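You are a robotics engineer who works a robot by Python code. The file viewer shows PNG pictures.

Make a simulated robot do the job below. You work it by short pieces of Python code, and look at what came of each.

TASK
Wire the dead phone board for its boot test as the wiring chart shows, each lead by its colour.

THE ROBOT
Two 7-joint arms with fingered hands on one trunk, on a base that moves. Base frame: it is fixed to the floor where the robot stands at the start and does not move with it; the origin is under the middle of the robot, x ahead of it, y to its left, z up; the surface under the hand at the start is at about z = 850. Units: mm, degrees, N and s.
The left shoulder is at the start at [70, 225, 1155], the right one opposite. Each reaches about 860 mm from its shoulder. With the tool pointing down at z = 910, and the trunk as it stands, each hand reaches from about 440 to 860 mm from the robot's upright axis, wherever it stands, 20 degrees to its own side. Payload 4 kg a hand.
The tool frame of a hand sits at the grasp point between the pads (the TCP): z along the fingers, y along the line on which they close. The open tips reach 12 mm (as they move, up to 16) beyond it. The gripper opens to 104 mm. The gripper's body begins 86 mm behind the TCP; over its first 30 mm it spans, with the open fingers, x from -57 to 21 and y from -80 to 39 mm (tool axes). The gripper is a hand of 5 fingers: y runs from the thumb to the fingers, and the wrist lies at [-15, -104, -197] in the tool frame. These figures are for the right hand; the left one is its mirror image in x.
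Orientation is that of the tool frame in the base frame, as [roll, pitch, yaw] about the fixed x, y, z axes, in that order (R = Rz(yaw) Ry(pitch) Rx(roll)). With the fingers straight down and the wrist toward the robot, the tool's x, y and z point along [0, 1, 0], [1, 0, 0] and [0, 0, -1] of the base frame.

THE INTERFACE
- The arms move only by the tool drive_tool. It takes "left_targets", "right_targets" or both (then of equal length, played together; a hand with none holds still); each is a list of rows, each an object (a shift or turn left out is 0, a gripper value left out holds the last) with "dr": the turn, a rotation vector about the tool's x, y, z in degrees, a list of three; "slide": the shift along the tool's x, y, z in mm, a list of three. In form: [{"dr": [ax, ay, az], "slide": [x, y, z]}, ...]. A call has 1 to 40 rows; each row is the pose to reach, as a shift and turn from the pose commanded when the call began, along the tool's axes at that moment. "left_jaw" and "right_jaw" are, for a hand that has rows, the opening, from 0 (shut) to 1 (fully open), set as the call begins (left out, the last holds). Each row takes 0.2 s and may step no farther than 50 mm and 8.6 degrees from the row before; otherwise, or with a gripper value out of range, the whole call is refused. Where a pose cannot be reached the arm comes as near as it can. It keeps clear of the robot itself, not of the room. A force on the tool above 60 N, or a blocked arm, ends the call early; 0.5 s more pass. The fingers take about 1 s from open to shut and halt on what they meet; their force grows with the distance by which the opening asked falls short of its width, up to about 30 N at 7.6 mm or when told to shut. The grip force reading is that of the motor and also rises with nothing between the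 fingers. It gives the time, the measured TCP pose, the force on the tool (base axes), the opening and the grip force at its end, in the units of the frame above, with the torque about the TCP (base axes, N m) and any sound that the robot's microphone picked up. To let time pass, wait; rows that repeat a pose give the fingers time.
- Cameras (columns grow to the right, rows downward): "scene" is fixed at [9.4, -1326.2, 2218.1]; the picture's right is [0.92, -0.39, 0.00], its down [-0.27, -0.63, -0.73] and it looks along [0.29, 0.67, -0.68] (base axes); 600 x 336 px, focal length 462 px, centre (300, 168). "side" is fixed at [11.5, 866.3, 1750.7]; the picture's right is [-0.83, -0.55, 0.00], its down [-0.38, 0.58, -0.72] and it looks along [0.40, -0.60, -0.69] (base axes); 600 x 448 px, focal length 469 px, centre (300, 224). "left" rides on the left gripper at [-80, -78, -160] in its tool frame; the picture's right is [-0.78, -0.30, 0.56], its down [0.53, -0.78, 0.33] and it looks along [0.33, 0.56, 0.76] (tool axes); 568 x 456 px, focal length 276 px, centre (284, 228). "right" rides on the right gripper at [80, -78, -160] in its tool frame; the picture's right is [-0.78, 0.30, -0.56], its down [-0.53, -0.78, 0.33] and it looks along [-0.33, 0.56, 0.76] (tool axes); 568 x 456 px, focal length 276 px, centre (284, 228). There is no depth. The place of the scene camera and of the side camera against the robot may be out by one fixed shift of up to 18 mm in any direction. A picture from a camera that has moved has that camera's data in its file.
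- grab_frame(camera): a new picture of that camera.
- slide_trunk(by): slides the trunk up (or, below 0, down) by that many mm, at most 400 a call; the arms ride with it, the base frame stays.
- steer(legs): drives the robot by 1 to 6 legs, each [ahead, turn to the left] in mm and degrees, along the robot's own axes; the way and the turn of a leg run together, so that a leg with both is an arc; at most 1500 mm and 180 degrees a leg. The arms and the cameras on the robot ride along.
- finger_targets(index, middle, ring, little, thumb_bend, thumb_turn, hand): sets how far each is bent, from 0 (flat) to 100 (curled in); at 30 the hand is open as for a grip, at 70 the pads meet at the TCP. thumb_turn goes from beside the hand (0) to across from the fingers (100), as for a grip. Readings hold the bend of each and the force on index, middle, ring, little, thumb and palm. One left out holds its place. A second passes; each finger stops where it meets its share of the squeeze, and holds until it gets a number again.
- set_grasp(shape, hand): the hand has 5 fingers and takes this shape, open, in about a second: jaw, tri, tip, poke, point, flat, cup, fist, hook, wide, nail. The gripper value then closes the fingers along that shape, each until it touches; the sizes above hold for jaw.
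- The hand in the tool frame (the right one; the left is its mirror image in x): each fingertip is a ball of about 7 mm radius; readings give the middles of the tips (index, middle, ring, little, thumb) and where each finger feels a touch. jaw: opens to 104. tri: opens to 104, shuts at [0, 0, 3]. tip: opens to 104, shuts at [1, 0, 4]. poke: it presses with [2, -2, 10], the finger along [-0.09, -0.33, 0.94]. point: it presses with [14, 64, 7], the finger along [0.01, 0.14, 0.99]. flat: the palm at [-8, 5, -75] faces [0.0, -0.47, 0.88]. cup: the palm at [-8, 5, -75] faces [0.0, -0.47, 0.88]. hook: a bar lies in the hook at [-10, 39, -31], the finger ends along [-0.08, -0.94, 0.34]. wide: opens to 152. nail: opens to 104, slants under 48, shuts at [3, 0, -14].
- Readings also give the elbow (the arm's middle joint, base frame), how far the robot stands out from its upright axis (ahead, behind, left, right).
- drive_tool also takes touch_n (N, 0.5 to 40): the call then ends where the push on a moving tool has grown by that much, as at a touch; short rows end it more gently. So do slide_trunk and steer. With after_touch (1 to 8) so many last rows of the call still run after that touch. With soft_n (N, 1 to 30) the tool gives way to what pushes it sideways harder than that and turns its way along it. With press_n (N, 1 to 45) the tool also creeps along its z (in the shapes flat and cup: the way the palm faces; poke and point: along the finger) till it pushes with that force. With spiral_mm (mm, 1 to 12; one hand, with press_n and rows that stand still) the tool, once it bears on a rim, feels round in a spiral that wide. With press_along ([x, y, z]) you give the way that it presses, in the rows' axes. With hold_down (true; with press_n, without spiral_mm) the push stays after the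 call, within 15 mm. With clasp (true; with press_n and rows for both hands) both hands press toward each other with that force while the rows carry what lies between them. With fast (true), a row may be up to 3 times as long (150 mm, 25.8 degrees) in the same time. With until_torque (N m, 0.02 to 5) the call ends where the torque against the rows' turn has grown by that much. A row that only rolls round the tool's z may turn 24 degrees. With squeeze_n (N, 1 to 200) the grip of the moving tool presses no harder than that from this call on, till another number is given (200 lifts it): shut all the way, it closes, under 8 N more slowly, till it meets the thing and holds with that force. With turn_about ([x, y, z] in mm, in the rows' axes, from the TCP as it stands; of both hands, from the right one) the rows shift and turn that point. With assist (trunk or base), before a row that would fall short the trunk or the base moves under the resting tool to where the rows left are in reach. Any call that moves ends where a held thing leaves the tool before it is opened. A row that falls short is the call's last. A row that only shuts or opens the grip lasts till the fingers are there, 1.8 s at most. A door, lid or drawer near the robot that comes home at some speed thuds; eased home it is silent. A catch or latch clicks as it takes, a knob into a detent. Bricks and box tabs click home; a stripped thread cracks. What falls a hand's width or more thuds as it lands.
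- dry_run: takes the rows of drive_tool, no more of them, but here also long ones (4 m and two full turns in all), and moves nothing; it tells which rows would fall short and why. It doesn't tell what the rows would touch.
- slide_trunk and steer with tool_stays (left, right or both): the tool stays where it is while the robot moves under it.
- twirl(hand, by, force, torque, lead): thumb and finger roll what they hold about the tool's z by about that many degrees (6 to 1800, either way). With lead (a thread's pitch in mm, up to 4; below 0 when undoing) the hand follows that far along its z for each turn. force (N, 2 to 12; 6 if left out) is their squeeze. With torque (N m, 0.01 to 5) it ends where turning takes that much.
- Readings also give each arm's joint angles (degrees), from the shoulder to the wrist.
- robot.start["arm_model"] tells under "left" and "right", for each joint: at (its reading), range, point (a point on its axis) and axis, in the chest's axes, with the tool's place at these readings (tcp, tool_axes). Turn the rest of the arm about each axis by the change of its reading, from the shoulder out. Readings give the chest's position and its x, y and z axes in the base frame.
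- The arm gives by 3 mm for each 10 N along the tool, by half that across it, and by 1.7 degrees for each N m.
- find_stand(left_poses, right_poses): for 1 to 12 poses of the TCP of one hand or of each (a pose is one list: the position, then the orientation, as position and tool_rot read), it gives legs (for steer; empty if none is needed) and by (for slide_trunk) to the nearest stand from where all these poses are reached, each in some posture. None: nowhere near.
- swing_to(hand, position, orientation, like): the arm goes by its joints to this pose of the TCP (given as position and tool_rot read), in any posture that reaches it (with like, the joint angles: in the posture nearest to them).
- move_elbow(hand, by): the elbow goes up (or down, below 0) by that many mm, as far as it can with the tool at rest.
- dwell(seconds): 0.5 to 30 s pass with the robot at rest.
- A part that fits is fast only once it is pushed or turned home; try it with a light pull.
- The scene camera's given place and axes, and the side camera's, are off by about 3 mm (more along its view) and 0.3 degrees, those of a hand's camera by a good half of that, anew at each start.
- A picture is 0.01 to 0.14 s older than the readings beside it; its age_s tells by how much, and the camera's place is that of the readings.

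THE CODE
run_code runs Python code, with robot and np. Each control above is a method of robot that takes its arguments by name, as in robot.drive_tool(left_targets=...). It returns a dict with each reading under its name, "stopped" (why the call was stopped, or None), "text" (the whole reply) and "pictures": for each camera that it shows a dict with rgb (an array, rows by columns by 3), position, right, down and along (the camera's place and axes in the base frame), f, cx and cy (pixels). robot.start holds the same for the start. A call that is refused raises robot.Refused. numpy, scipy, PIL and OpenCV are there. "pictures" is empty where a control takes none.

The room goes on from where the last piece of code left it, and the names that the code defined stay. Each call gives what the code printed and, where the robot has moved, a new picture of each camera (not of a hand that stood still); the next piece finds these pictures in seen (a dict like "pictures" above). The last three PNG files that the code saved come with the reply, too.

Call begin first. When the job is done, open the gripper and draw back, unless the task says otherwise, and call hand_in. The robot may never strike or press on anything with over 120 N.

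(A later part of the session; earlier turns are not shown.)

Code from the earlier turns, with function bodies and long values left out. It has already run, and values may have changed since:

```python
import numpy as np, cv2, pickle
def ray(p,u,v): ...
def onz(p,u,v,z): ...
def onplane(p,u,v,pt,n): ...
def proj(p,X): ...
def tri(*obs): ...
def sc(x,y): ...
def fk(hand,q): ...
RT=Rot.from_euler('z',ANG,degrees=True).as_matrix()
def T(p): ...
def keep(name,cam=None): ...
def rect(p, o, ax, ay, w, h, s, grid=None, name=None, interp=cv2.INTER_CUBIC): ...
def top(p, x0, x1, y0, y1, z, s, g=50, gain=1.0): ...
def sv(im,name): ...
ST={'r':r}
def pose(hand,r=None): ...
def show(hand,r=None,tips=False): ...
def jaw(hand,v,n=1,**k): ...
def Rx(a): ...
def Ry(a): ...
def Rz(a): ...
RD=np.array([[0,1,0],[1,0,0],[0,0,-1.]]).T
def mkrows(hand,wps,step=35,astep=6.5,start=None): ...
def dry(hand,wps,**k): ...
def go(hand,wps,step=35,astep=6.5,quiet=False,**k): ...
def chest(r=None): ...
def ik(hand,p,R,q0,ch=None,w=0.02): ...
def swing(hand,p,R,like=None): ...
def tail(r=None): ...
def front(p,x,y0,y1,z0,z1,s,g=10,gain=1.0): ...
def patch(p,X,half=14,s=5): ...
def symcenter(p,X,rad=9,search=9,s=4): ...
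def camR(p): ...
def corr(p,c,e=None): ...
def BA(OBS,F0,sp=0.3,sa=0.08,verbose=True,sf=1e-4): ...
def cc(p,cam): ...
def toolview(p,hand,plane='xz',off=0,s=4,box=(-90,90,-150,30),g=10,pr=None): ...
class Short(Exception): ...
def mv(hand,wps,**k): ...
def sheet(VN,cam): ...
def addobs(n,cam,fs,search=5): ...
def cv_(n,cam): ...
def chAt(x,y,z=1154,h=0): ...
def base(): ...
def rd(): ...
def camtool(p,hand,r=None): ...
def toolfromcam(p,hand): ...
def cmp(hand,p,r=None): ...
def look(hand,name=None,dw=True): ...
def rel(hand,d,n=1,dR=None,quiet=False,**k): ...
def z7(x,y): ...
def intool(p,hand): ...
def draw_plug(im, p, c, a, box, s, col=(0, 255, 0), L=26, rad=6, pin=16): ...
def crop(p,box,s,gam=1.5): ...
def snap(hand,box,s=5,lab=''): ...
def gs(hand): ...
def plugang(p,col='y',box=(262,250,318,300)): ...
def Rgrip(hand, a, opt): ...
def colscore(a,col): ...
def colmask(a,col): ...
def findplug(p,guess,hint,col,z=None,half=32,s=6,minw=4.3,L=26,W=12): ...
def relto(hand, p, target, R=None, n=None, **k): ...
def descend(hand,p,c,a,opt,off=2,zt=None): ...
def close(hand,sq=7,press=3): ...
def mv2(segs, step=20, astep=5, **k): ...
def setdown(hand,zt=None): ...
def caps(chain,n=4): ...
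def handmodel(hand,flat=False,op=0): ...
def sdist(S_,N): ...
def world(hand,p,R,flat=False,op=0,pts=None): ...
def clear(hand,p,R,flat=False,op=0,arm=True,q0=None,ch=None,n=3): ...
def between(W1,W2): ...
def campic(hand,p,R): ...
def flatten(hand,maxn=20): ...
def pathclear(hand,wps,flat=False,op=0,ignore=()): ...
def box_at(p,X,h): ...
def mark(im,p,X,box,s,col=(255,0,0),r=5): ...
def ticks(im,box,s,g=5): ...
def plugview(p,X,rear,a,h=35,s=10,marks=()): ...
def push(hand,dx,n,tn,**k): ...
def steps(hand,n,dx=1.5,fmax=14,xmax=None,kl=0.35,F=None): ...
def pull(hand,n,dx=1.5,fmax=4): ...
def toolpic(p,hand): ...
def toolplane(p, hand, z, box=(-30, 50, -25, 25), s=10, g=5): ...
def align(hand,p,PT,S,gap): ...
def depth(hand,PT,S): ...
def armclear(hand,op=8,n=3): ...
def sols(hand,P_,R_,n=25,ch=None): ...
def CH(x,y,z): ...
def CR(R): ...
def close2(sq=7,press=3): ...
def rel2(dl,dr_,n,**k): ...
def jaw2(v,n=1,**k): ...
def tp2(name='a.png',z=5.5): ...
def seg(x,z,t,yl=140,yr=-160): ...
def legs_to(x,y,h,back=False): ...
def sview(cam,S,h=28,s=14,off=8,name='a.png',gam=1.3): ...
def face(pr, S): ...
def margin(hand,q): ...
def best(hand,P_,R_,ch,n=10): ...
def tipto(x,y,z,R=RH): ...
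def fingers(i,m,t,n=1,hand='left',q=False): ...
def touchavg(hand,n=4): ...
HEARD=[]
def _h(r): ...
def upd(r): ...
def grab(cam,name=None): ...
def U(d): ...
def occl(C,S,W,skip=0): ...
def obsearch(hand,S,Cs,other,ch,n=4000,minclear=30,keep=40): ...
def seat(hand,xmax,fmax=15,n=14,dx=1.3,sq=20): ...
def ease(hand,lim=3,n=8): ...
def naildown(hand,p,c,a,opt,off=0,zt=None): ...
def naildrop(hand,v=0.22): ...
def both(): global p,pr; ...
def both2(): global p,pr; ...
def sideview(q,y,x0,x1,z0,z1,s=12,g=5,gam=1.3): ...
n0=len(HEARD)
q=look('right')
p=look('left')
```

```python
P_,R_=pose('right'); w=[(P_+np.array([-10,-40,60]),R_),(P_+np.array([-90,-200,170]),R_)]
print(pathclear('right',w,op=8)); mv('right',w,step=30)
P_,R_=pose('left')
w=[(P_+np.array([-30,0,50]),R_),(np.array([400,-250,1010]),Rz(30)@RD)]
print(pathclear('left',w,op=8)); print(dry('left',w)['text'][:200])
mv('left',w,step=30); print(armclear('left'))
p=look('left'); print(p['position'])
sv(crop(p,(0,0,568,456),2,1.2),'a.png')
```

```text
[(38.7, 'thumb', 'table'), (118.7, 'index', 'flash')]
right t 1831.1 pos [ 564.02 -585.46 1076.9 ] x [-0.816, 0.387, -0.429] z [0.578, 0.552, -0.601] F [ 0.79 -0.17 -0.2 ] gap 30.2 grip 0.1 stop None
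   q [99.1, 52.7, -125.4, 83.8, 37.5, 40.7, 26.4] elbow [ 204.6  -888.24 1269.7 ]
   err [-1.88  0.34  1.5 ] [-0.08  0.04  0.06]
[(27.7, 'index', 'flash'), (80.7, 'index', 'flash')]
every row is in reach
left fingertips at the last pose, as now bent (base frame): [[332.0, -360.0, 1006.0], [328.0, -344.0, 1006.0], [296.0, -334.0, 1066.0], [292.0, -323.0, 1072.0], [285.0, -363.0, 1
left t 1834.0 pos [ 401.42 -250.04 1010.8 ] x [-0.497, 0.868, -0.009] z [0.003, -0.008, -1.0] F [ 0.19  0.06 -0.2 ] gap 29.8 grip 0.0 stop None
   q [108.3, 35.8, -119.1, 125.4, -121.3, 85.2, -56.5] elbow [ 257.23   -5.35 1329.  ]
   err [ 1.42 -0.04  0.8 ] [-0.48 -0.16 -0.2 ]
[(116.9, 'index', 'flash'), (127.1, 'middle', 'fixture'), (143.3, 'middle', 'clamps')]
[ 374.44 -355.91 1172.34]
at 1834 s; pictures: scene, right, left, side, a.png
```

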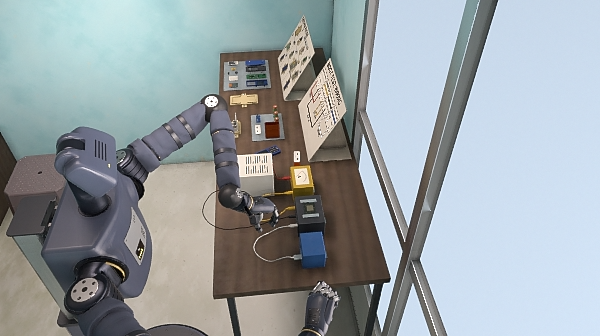

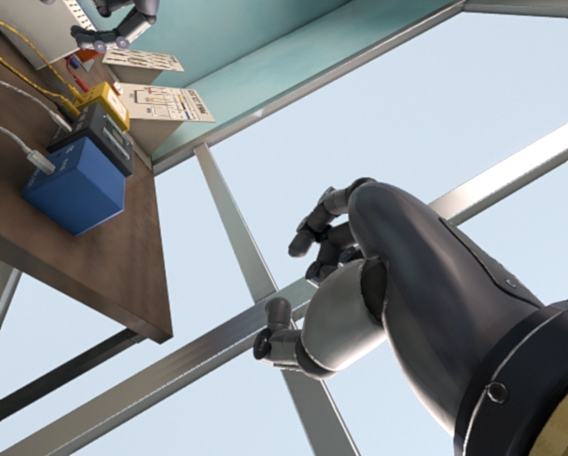

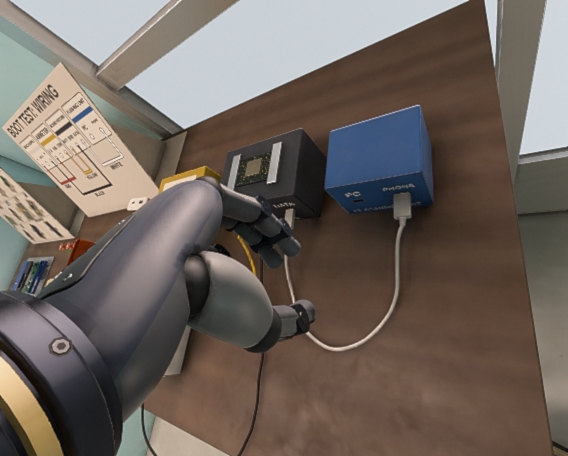

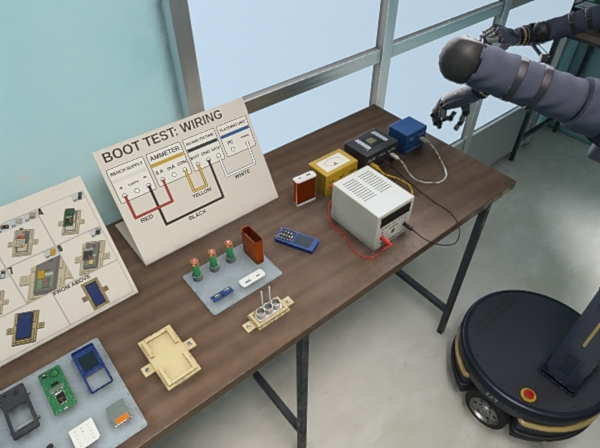

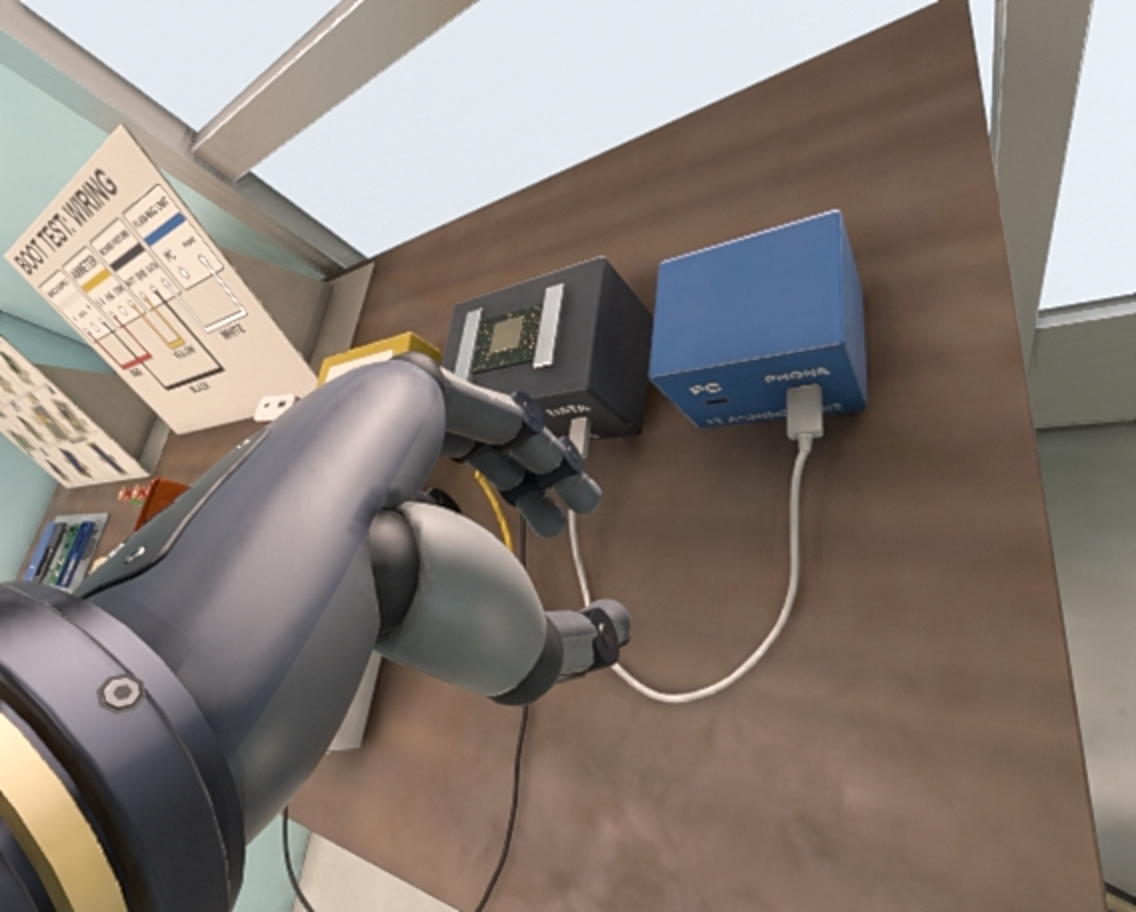

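```python
w=[(np.array([385,-150,1000]),Rz(70)@RD)]
print(pathclear('left',w,op=8)); print(dry('left',w)['text'][:100])
mv('left',w,step=30); print(armclear('left'))
p=look('left'); print(p['position'])
sv(top(p,440,560,-190,110,890,4,0,1.4),'a.png')
sv(front(p,517,-190,110,850,940,4,0,1.4),'b.png')
```

```text
[(117.7, 'index', 'flash')]
every row is in reach
left fingertips at the last pose, as now bent (base frame): [[342.0, -243.0, 9
left t 1836.3 pos [ 384.1  -151.74 1001.4 ] x [-0.941, 0.339, 0.003] z [-0.001, 0.008, -1.0] F [0.3  0.72 0.  ] gap 29.8 grip 0.1 stop None
   q [107.5, 42.4, -120.6, 120.8, -108.7, 98.9, -33.1] elbow [ 235.67   27.21 1313.2 ]
   err [-0.9  -1.74  1.4 ] [0.44 0.05 0.2 ]
[(130.0, 'index', 'fixture'), (131.6, 'middle', 'blackloop'), (137.1, 'index', 'battplug')]
[ 433.06 -251.55 1161.29]
at 1837 s; pictures: scene, left, side, a.png, b.png
```

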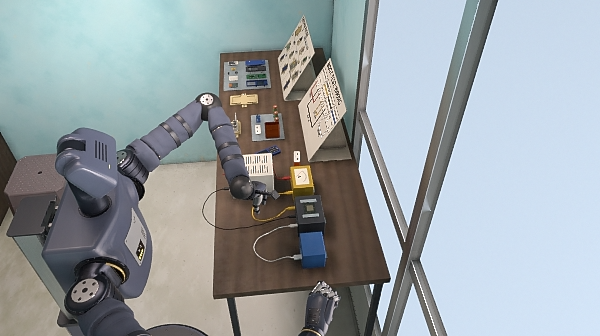

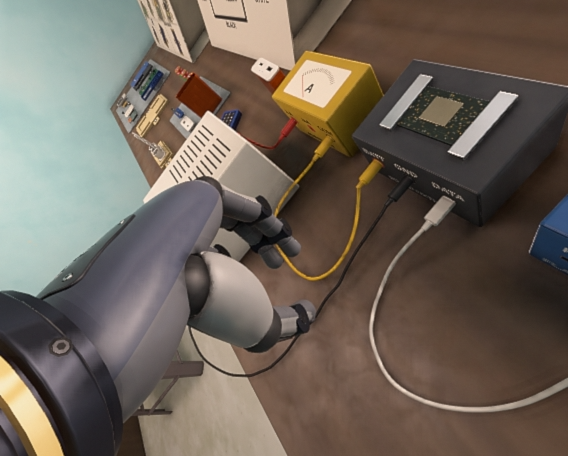

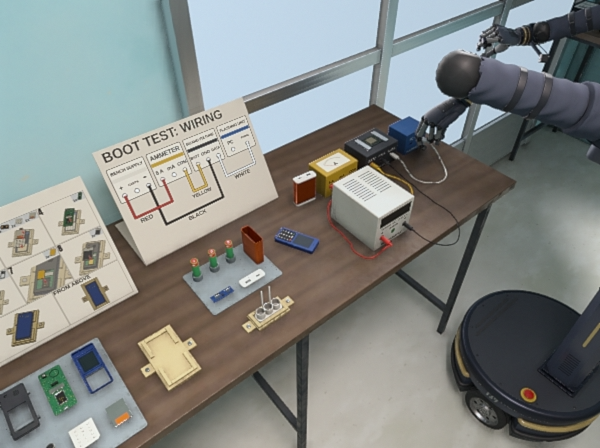

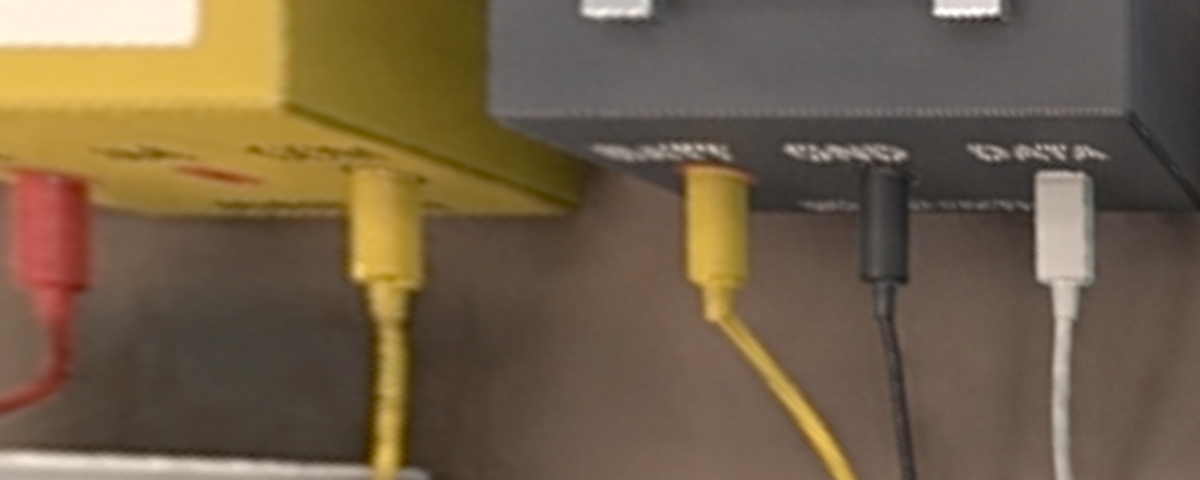

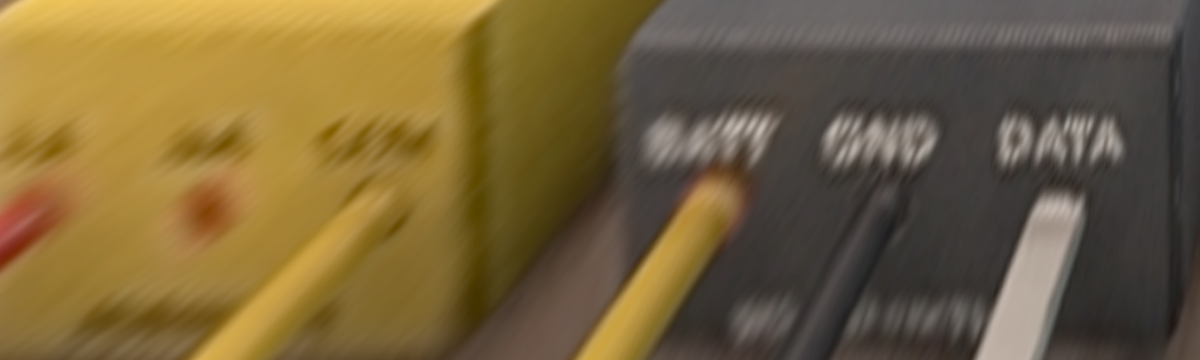

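```python
rel('left',[0,0,40],2,quiet=True)
r=upd(robot.steer(legs=[[-190,0]])); print(r['stopped'],base())
w=[(np.array([175,-70,1000]),Rz(75)@RD)]
print(pathclear('left',w,op=8)); print(dry('left',w)['text'][:100])
mv('left',w,step=30); print(armclear('left'))
p=look('left'); print(p['position'])
sv(top(p,200,320,10,190,885,6,0,1.4),'a.png')
sv(front(p,276,20,180,850,980,5,0,1.3),'b.png')
s=grab('side'); sv(crop(s,(90,90,270,270),5,1.0),'c.png')
```

```text
None [-264.81 -410.83    0.4 ]
[(86.0, 'index', 'blackloop')]
every row is in reach
left fingertips at the last pose, as now bent (base frame): [[162.0, -103.0, 9
left t 1840.6 pos [ 169.36  -70.95 1002.7 ] x [-0.966, 0.259, -0.003] z [0.003, -0.003, -1.0] F [ 0.29 -1.27 -0.6 ] gap 29.8 grip 0.1 stop None
   q [110.3, 58.2, -123.8, 125.4, -114.3, 99.3, -38.8] elbow [ -20.     85.73 1304.1 ]
   err [-5.64 -0.95  2.7 ] [-0.15 -0.17 -0.  ]
[(88.6, 'middle', 'blackloop'), (119.1, 'index', 'supply'), (141.1, 'index', 'table')]
[ 226.96 -165.19 1163.81]
at 1841 s; pictures: scene, right, left, side, a.png, b.png, c.png
```

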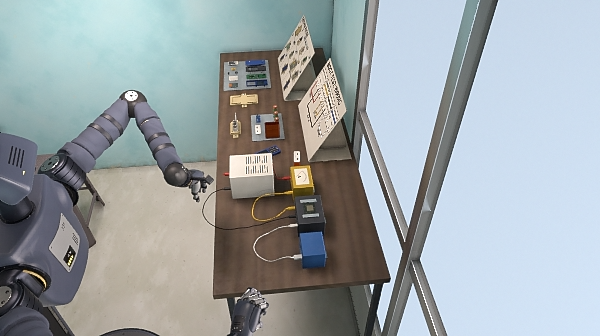

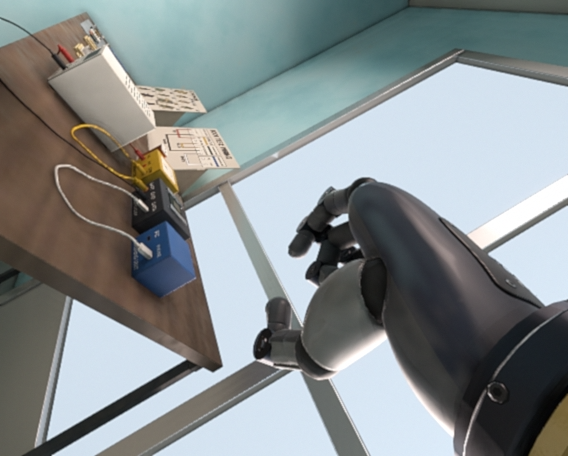

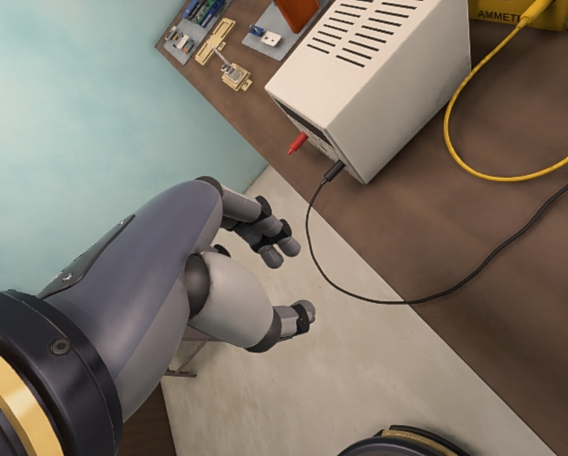

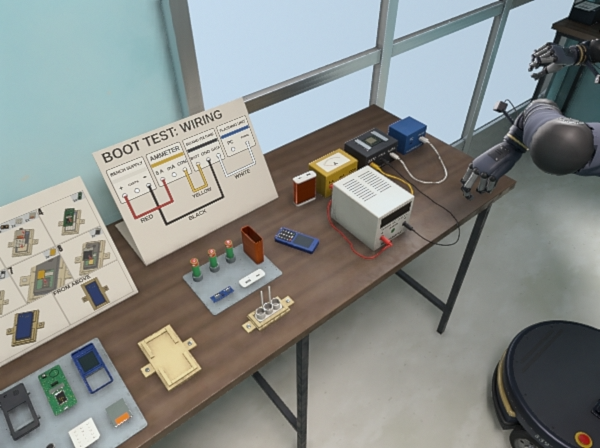

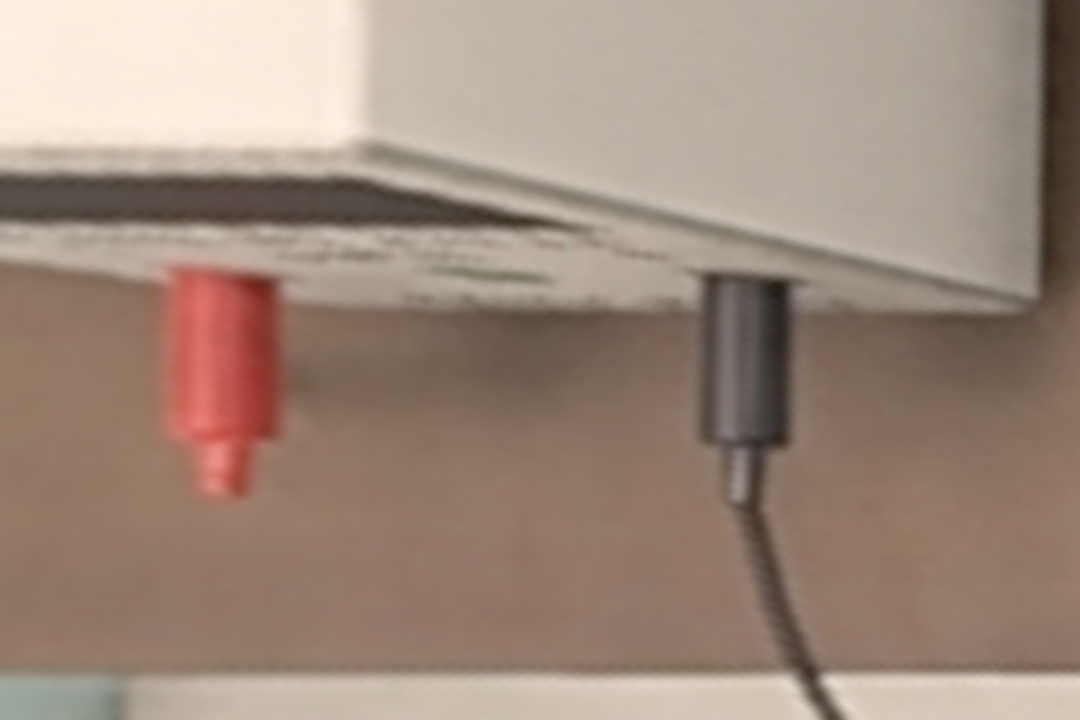

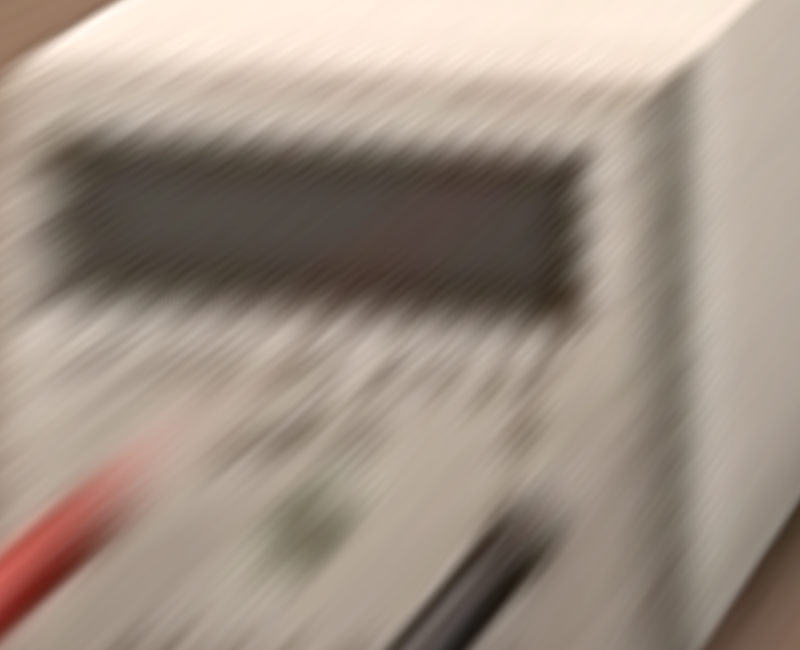

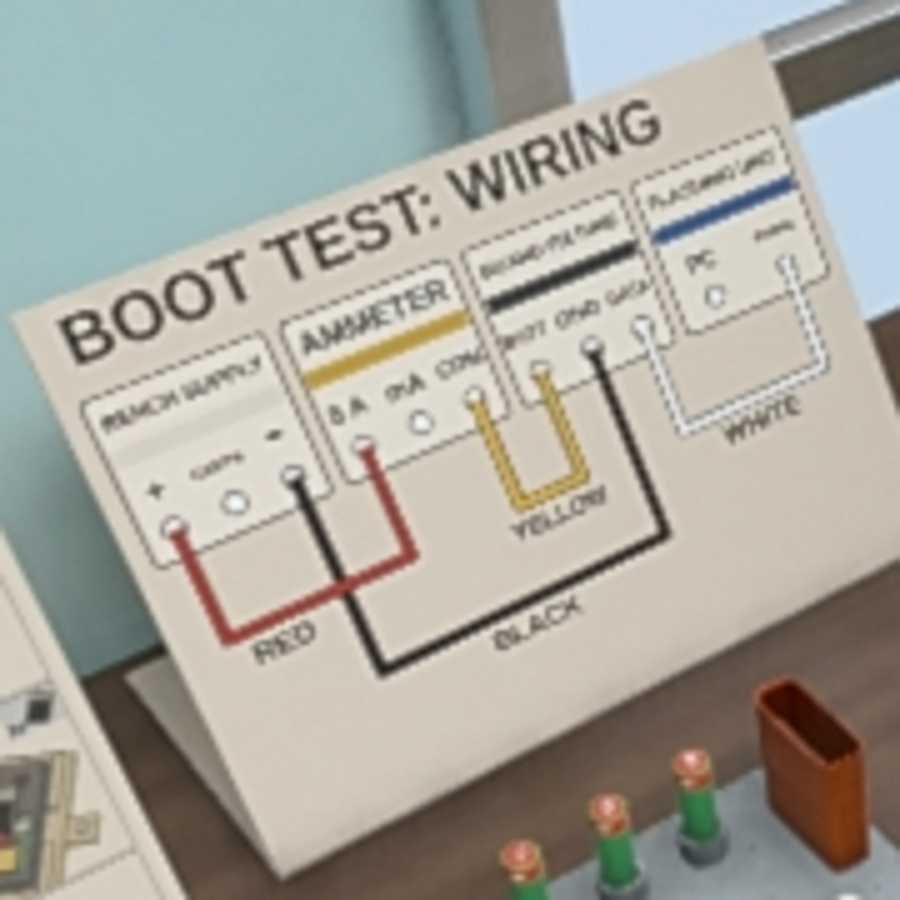

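```python
w=[(np.array([130,20,1040]),Rz(75)@RD)]
print(pathclear('left',w,op=8)); print(dry('left',w)['text'][:100])
mv('left',w,step=30)
p=look('left')
sv(crop(p,box_at(p,[270,110,890],110),4,1.2),'a.png')
s=grab('side'); sv(crop(s,(280,100,480,280),5,1.0),'c.png')
upd(robot.set_grasp(shape='jaw',hand='left')); upd(robot.set_grasp(shape='jaw',hand='right'))
r=upd(robot.steer(legs=[[-120,0]])); print(r['stopped'],base()); gs('left'); gs('right')
upd(robot.dwell(seconds=3)); print(HEARD[-3:])
s=grab('scene'); sv(crop(s,(190,120,400,310),5,1.0),'b.png')
```

```text
[(93.8, 'middle', 'blackloop')]
every row is in reach
left fingertips at the last pose, as now bent (base frame): [[151.0, -5.0, 103
left t 1842.5 pos [ 132.7    19.86 1039.5 ] x [-0.966, 0.259, -0.002] z [0.001, -0.002, -1.0] F [-0.51 -0.37  0.  ] gap 29.8 grip 0.0 stop None
   q [119.4, 80.6, -123.9, 130.1, -120.9, 103.2, -58.9] elbow [-130.04  136.71 1271.1 ]
   err [ 2.7  -0.14 -0.5 ] [-0.12 -0.07 -0.  ]
None [-386.52 -411.14    0.3 ]
t 1846.5 gap 98.3 grip 0.0 ff [0.0, 0.0, 0.1, 0.1, 0.0, 0.0] tips [-5.8, 58.2, 2.9] [11.2, 58.8, 4.0] [0.0, -59.9, 2.0] touch None None
t 1846.5 gap 103.2 grip 0.2 ff [0.0, 0.1, 0.1, 0.0, 0.0, 0.0] tips [5.6, 56.3, 4.7] [-11.1, 59.0, 3.5] [-0.9, -59.7, 2.4] touch None None
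[(1446.4, 'heard: snap'), (1725.7, 'heard: snap'), (1819.1, 'heard: snap')]
at 1849 s; pictures: scene, right, left, side, a.png, c.png, b.png
```

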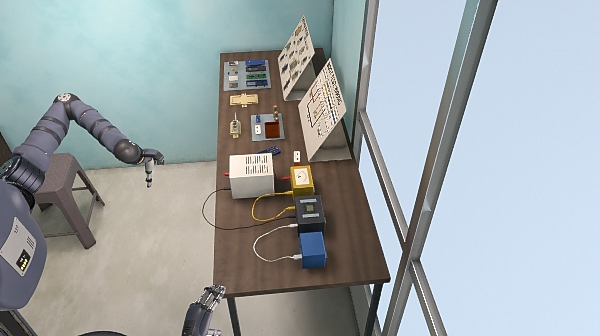

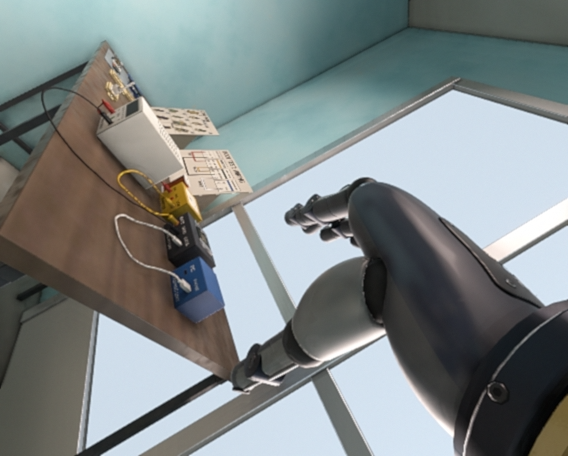

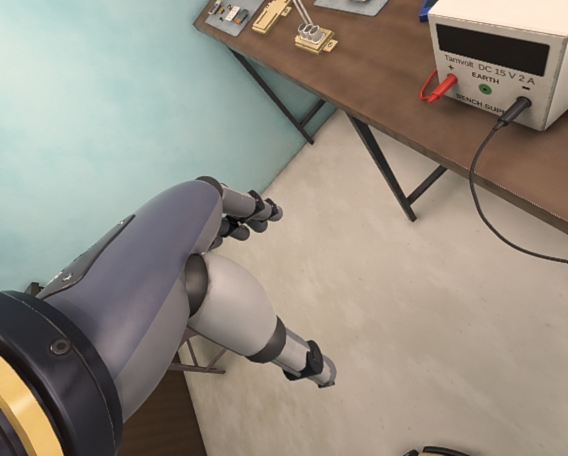

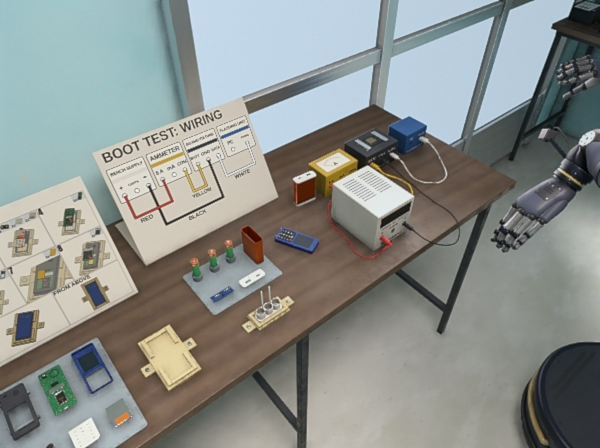

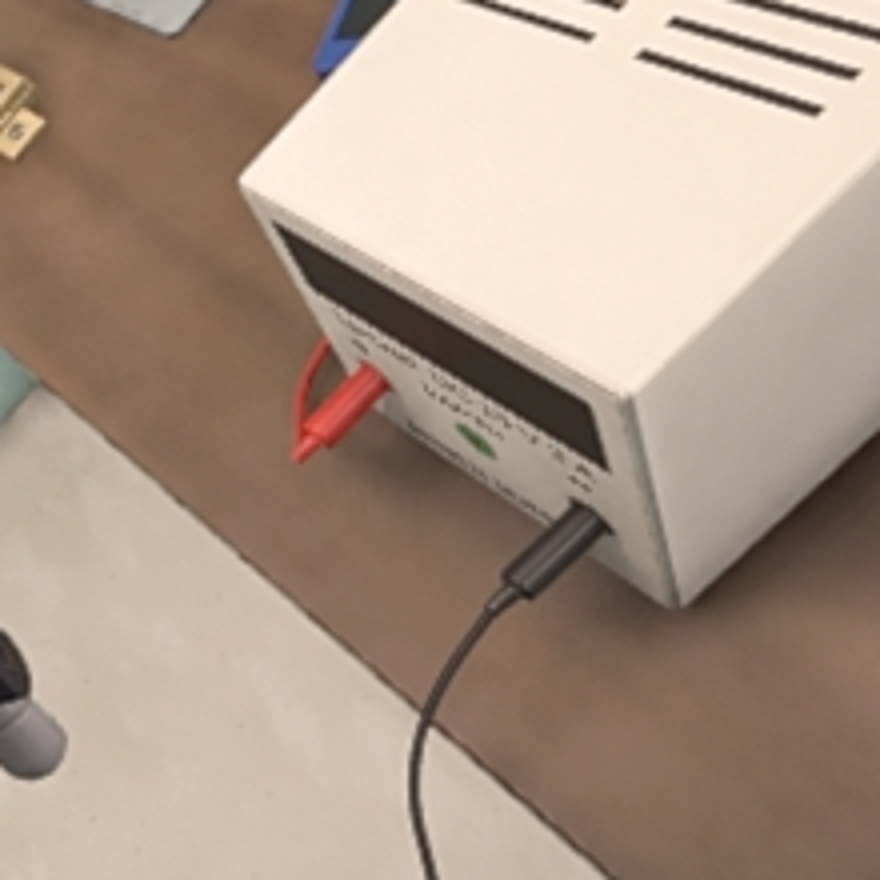

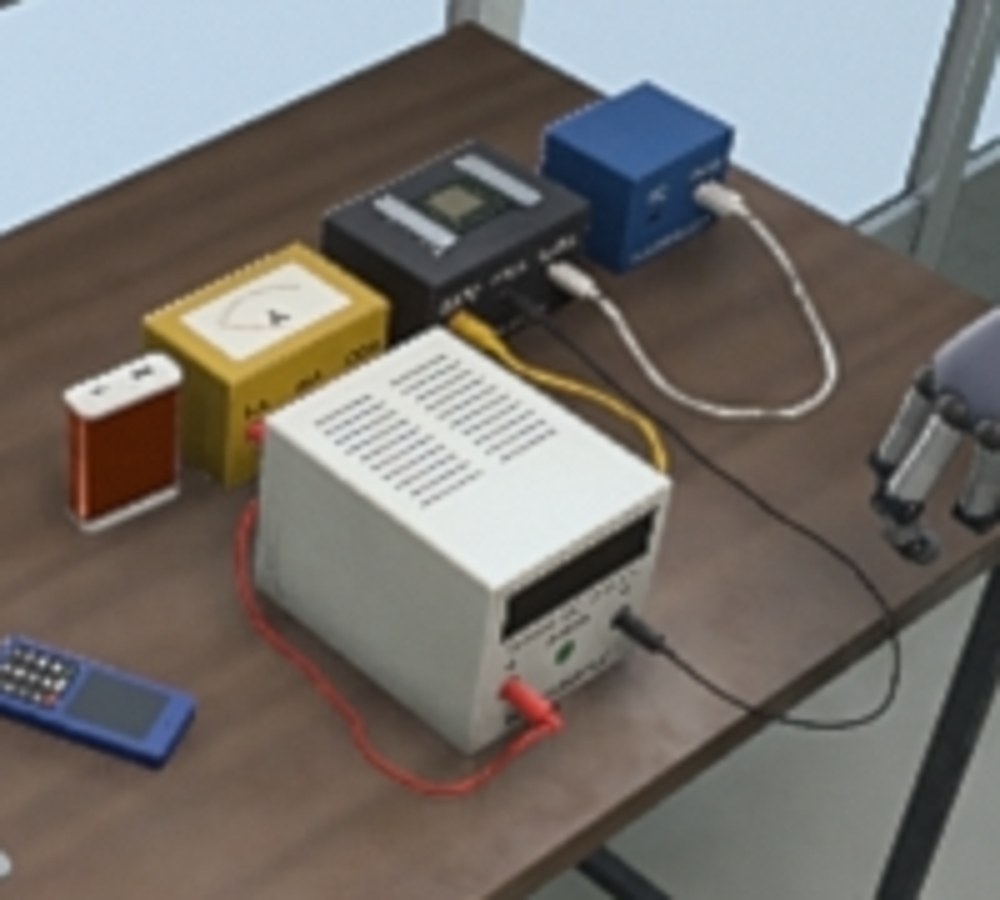

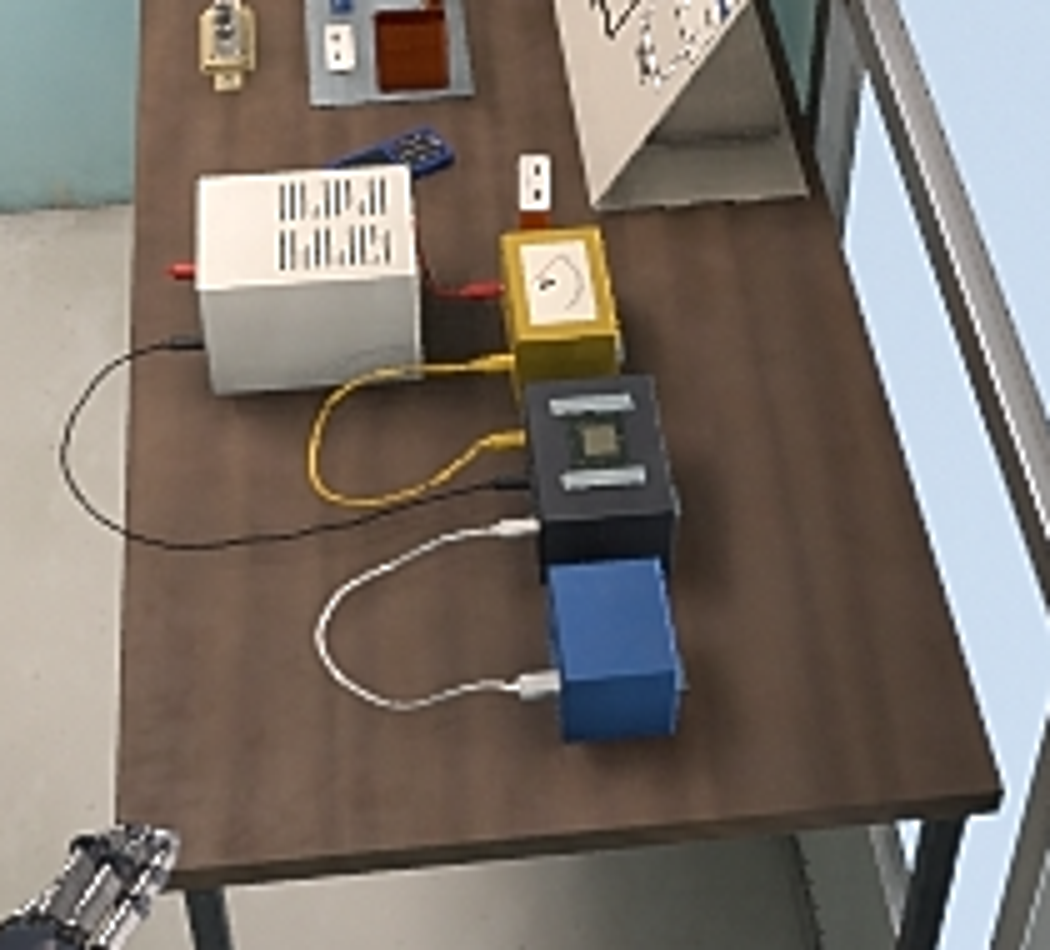

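Request:
hand_in()

```text
Handed in.
```

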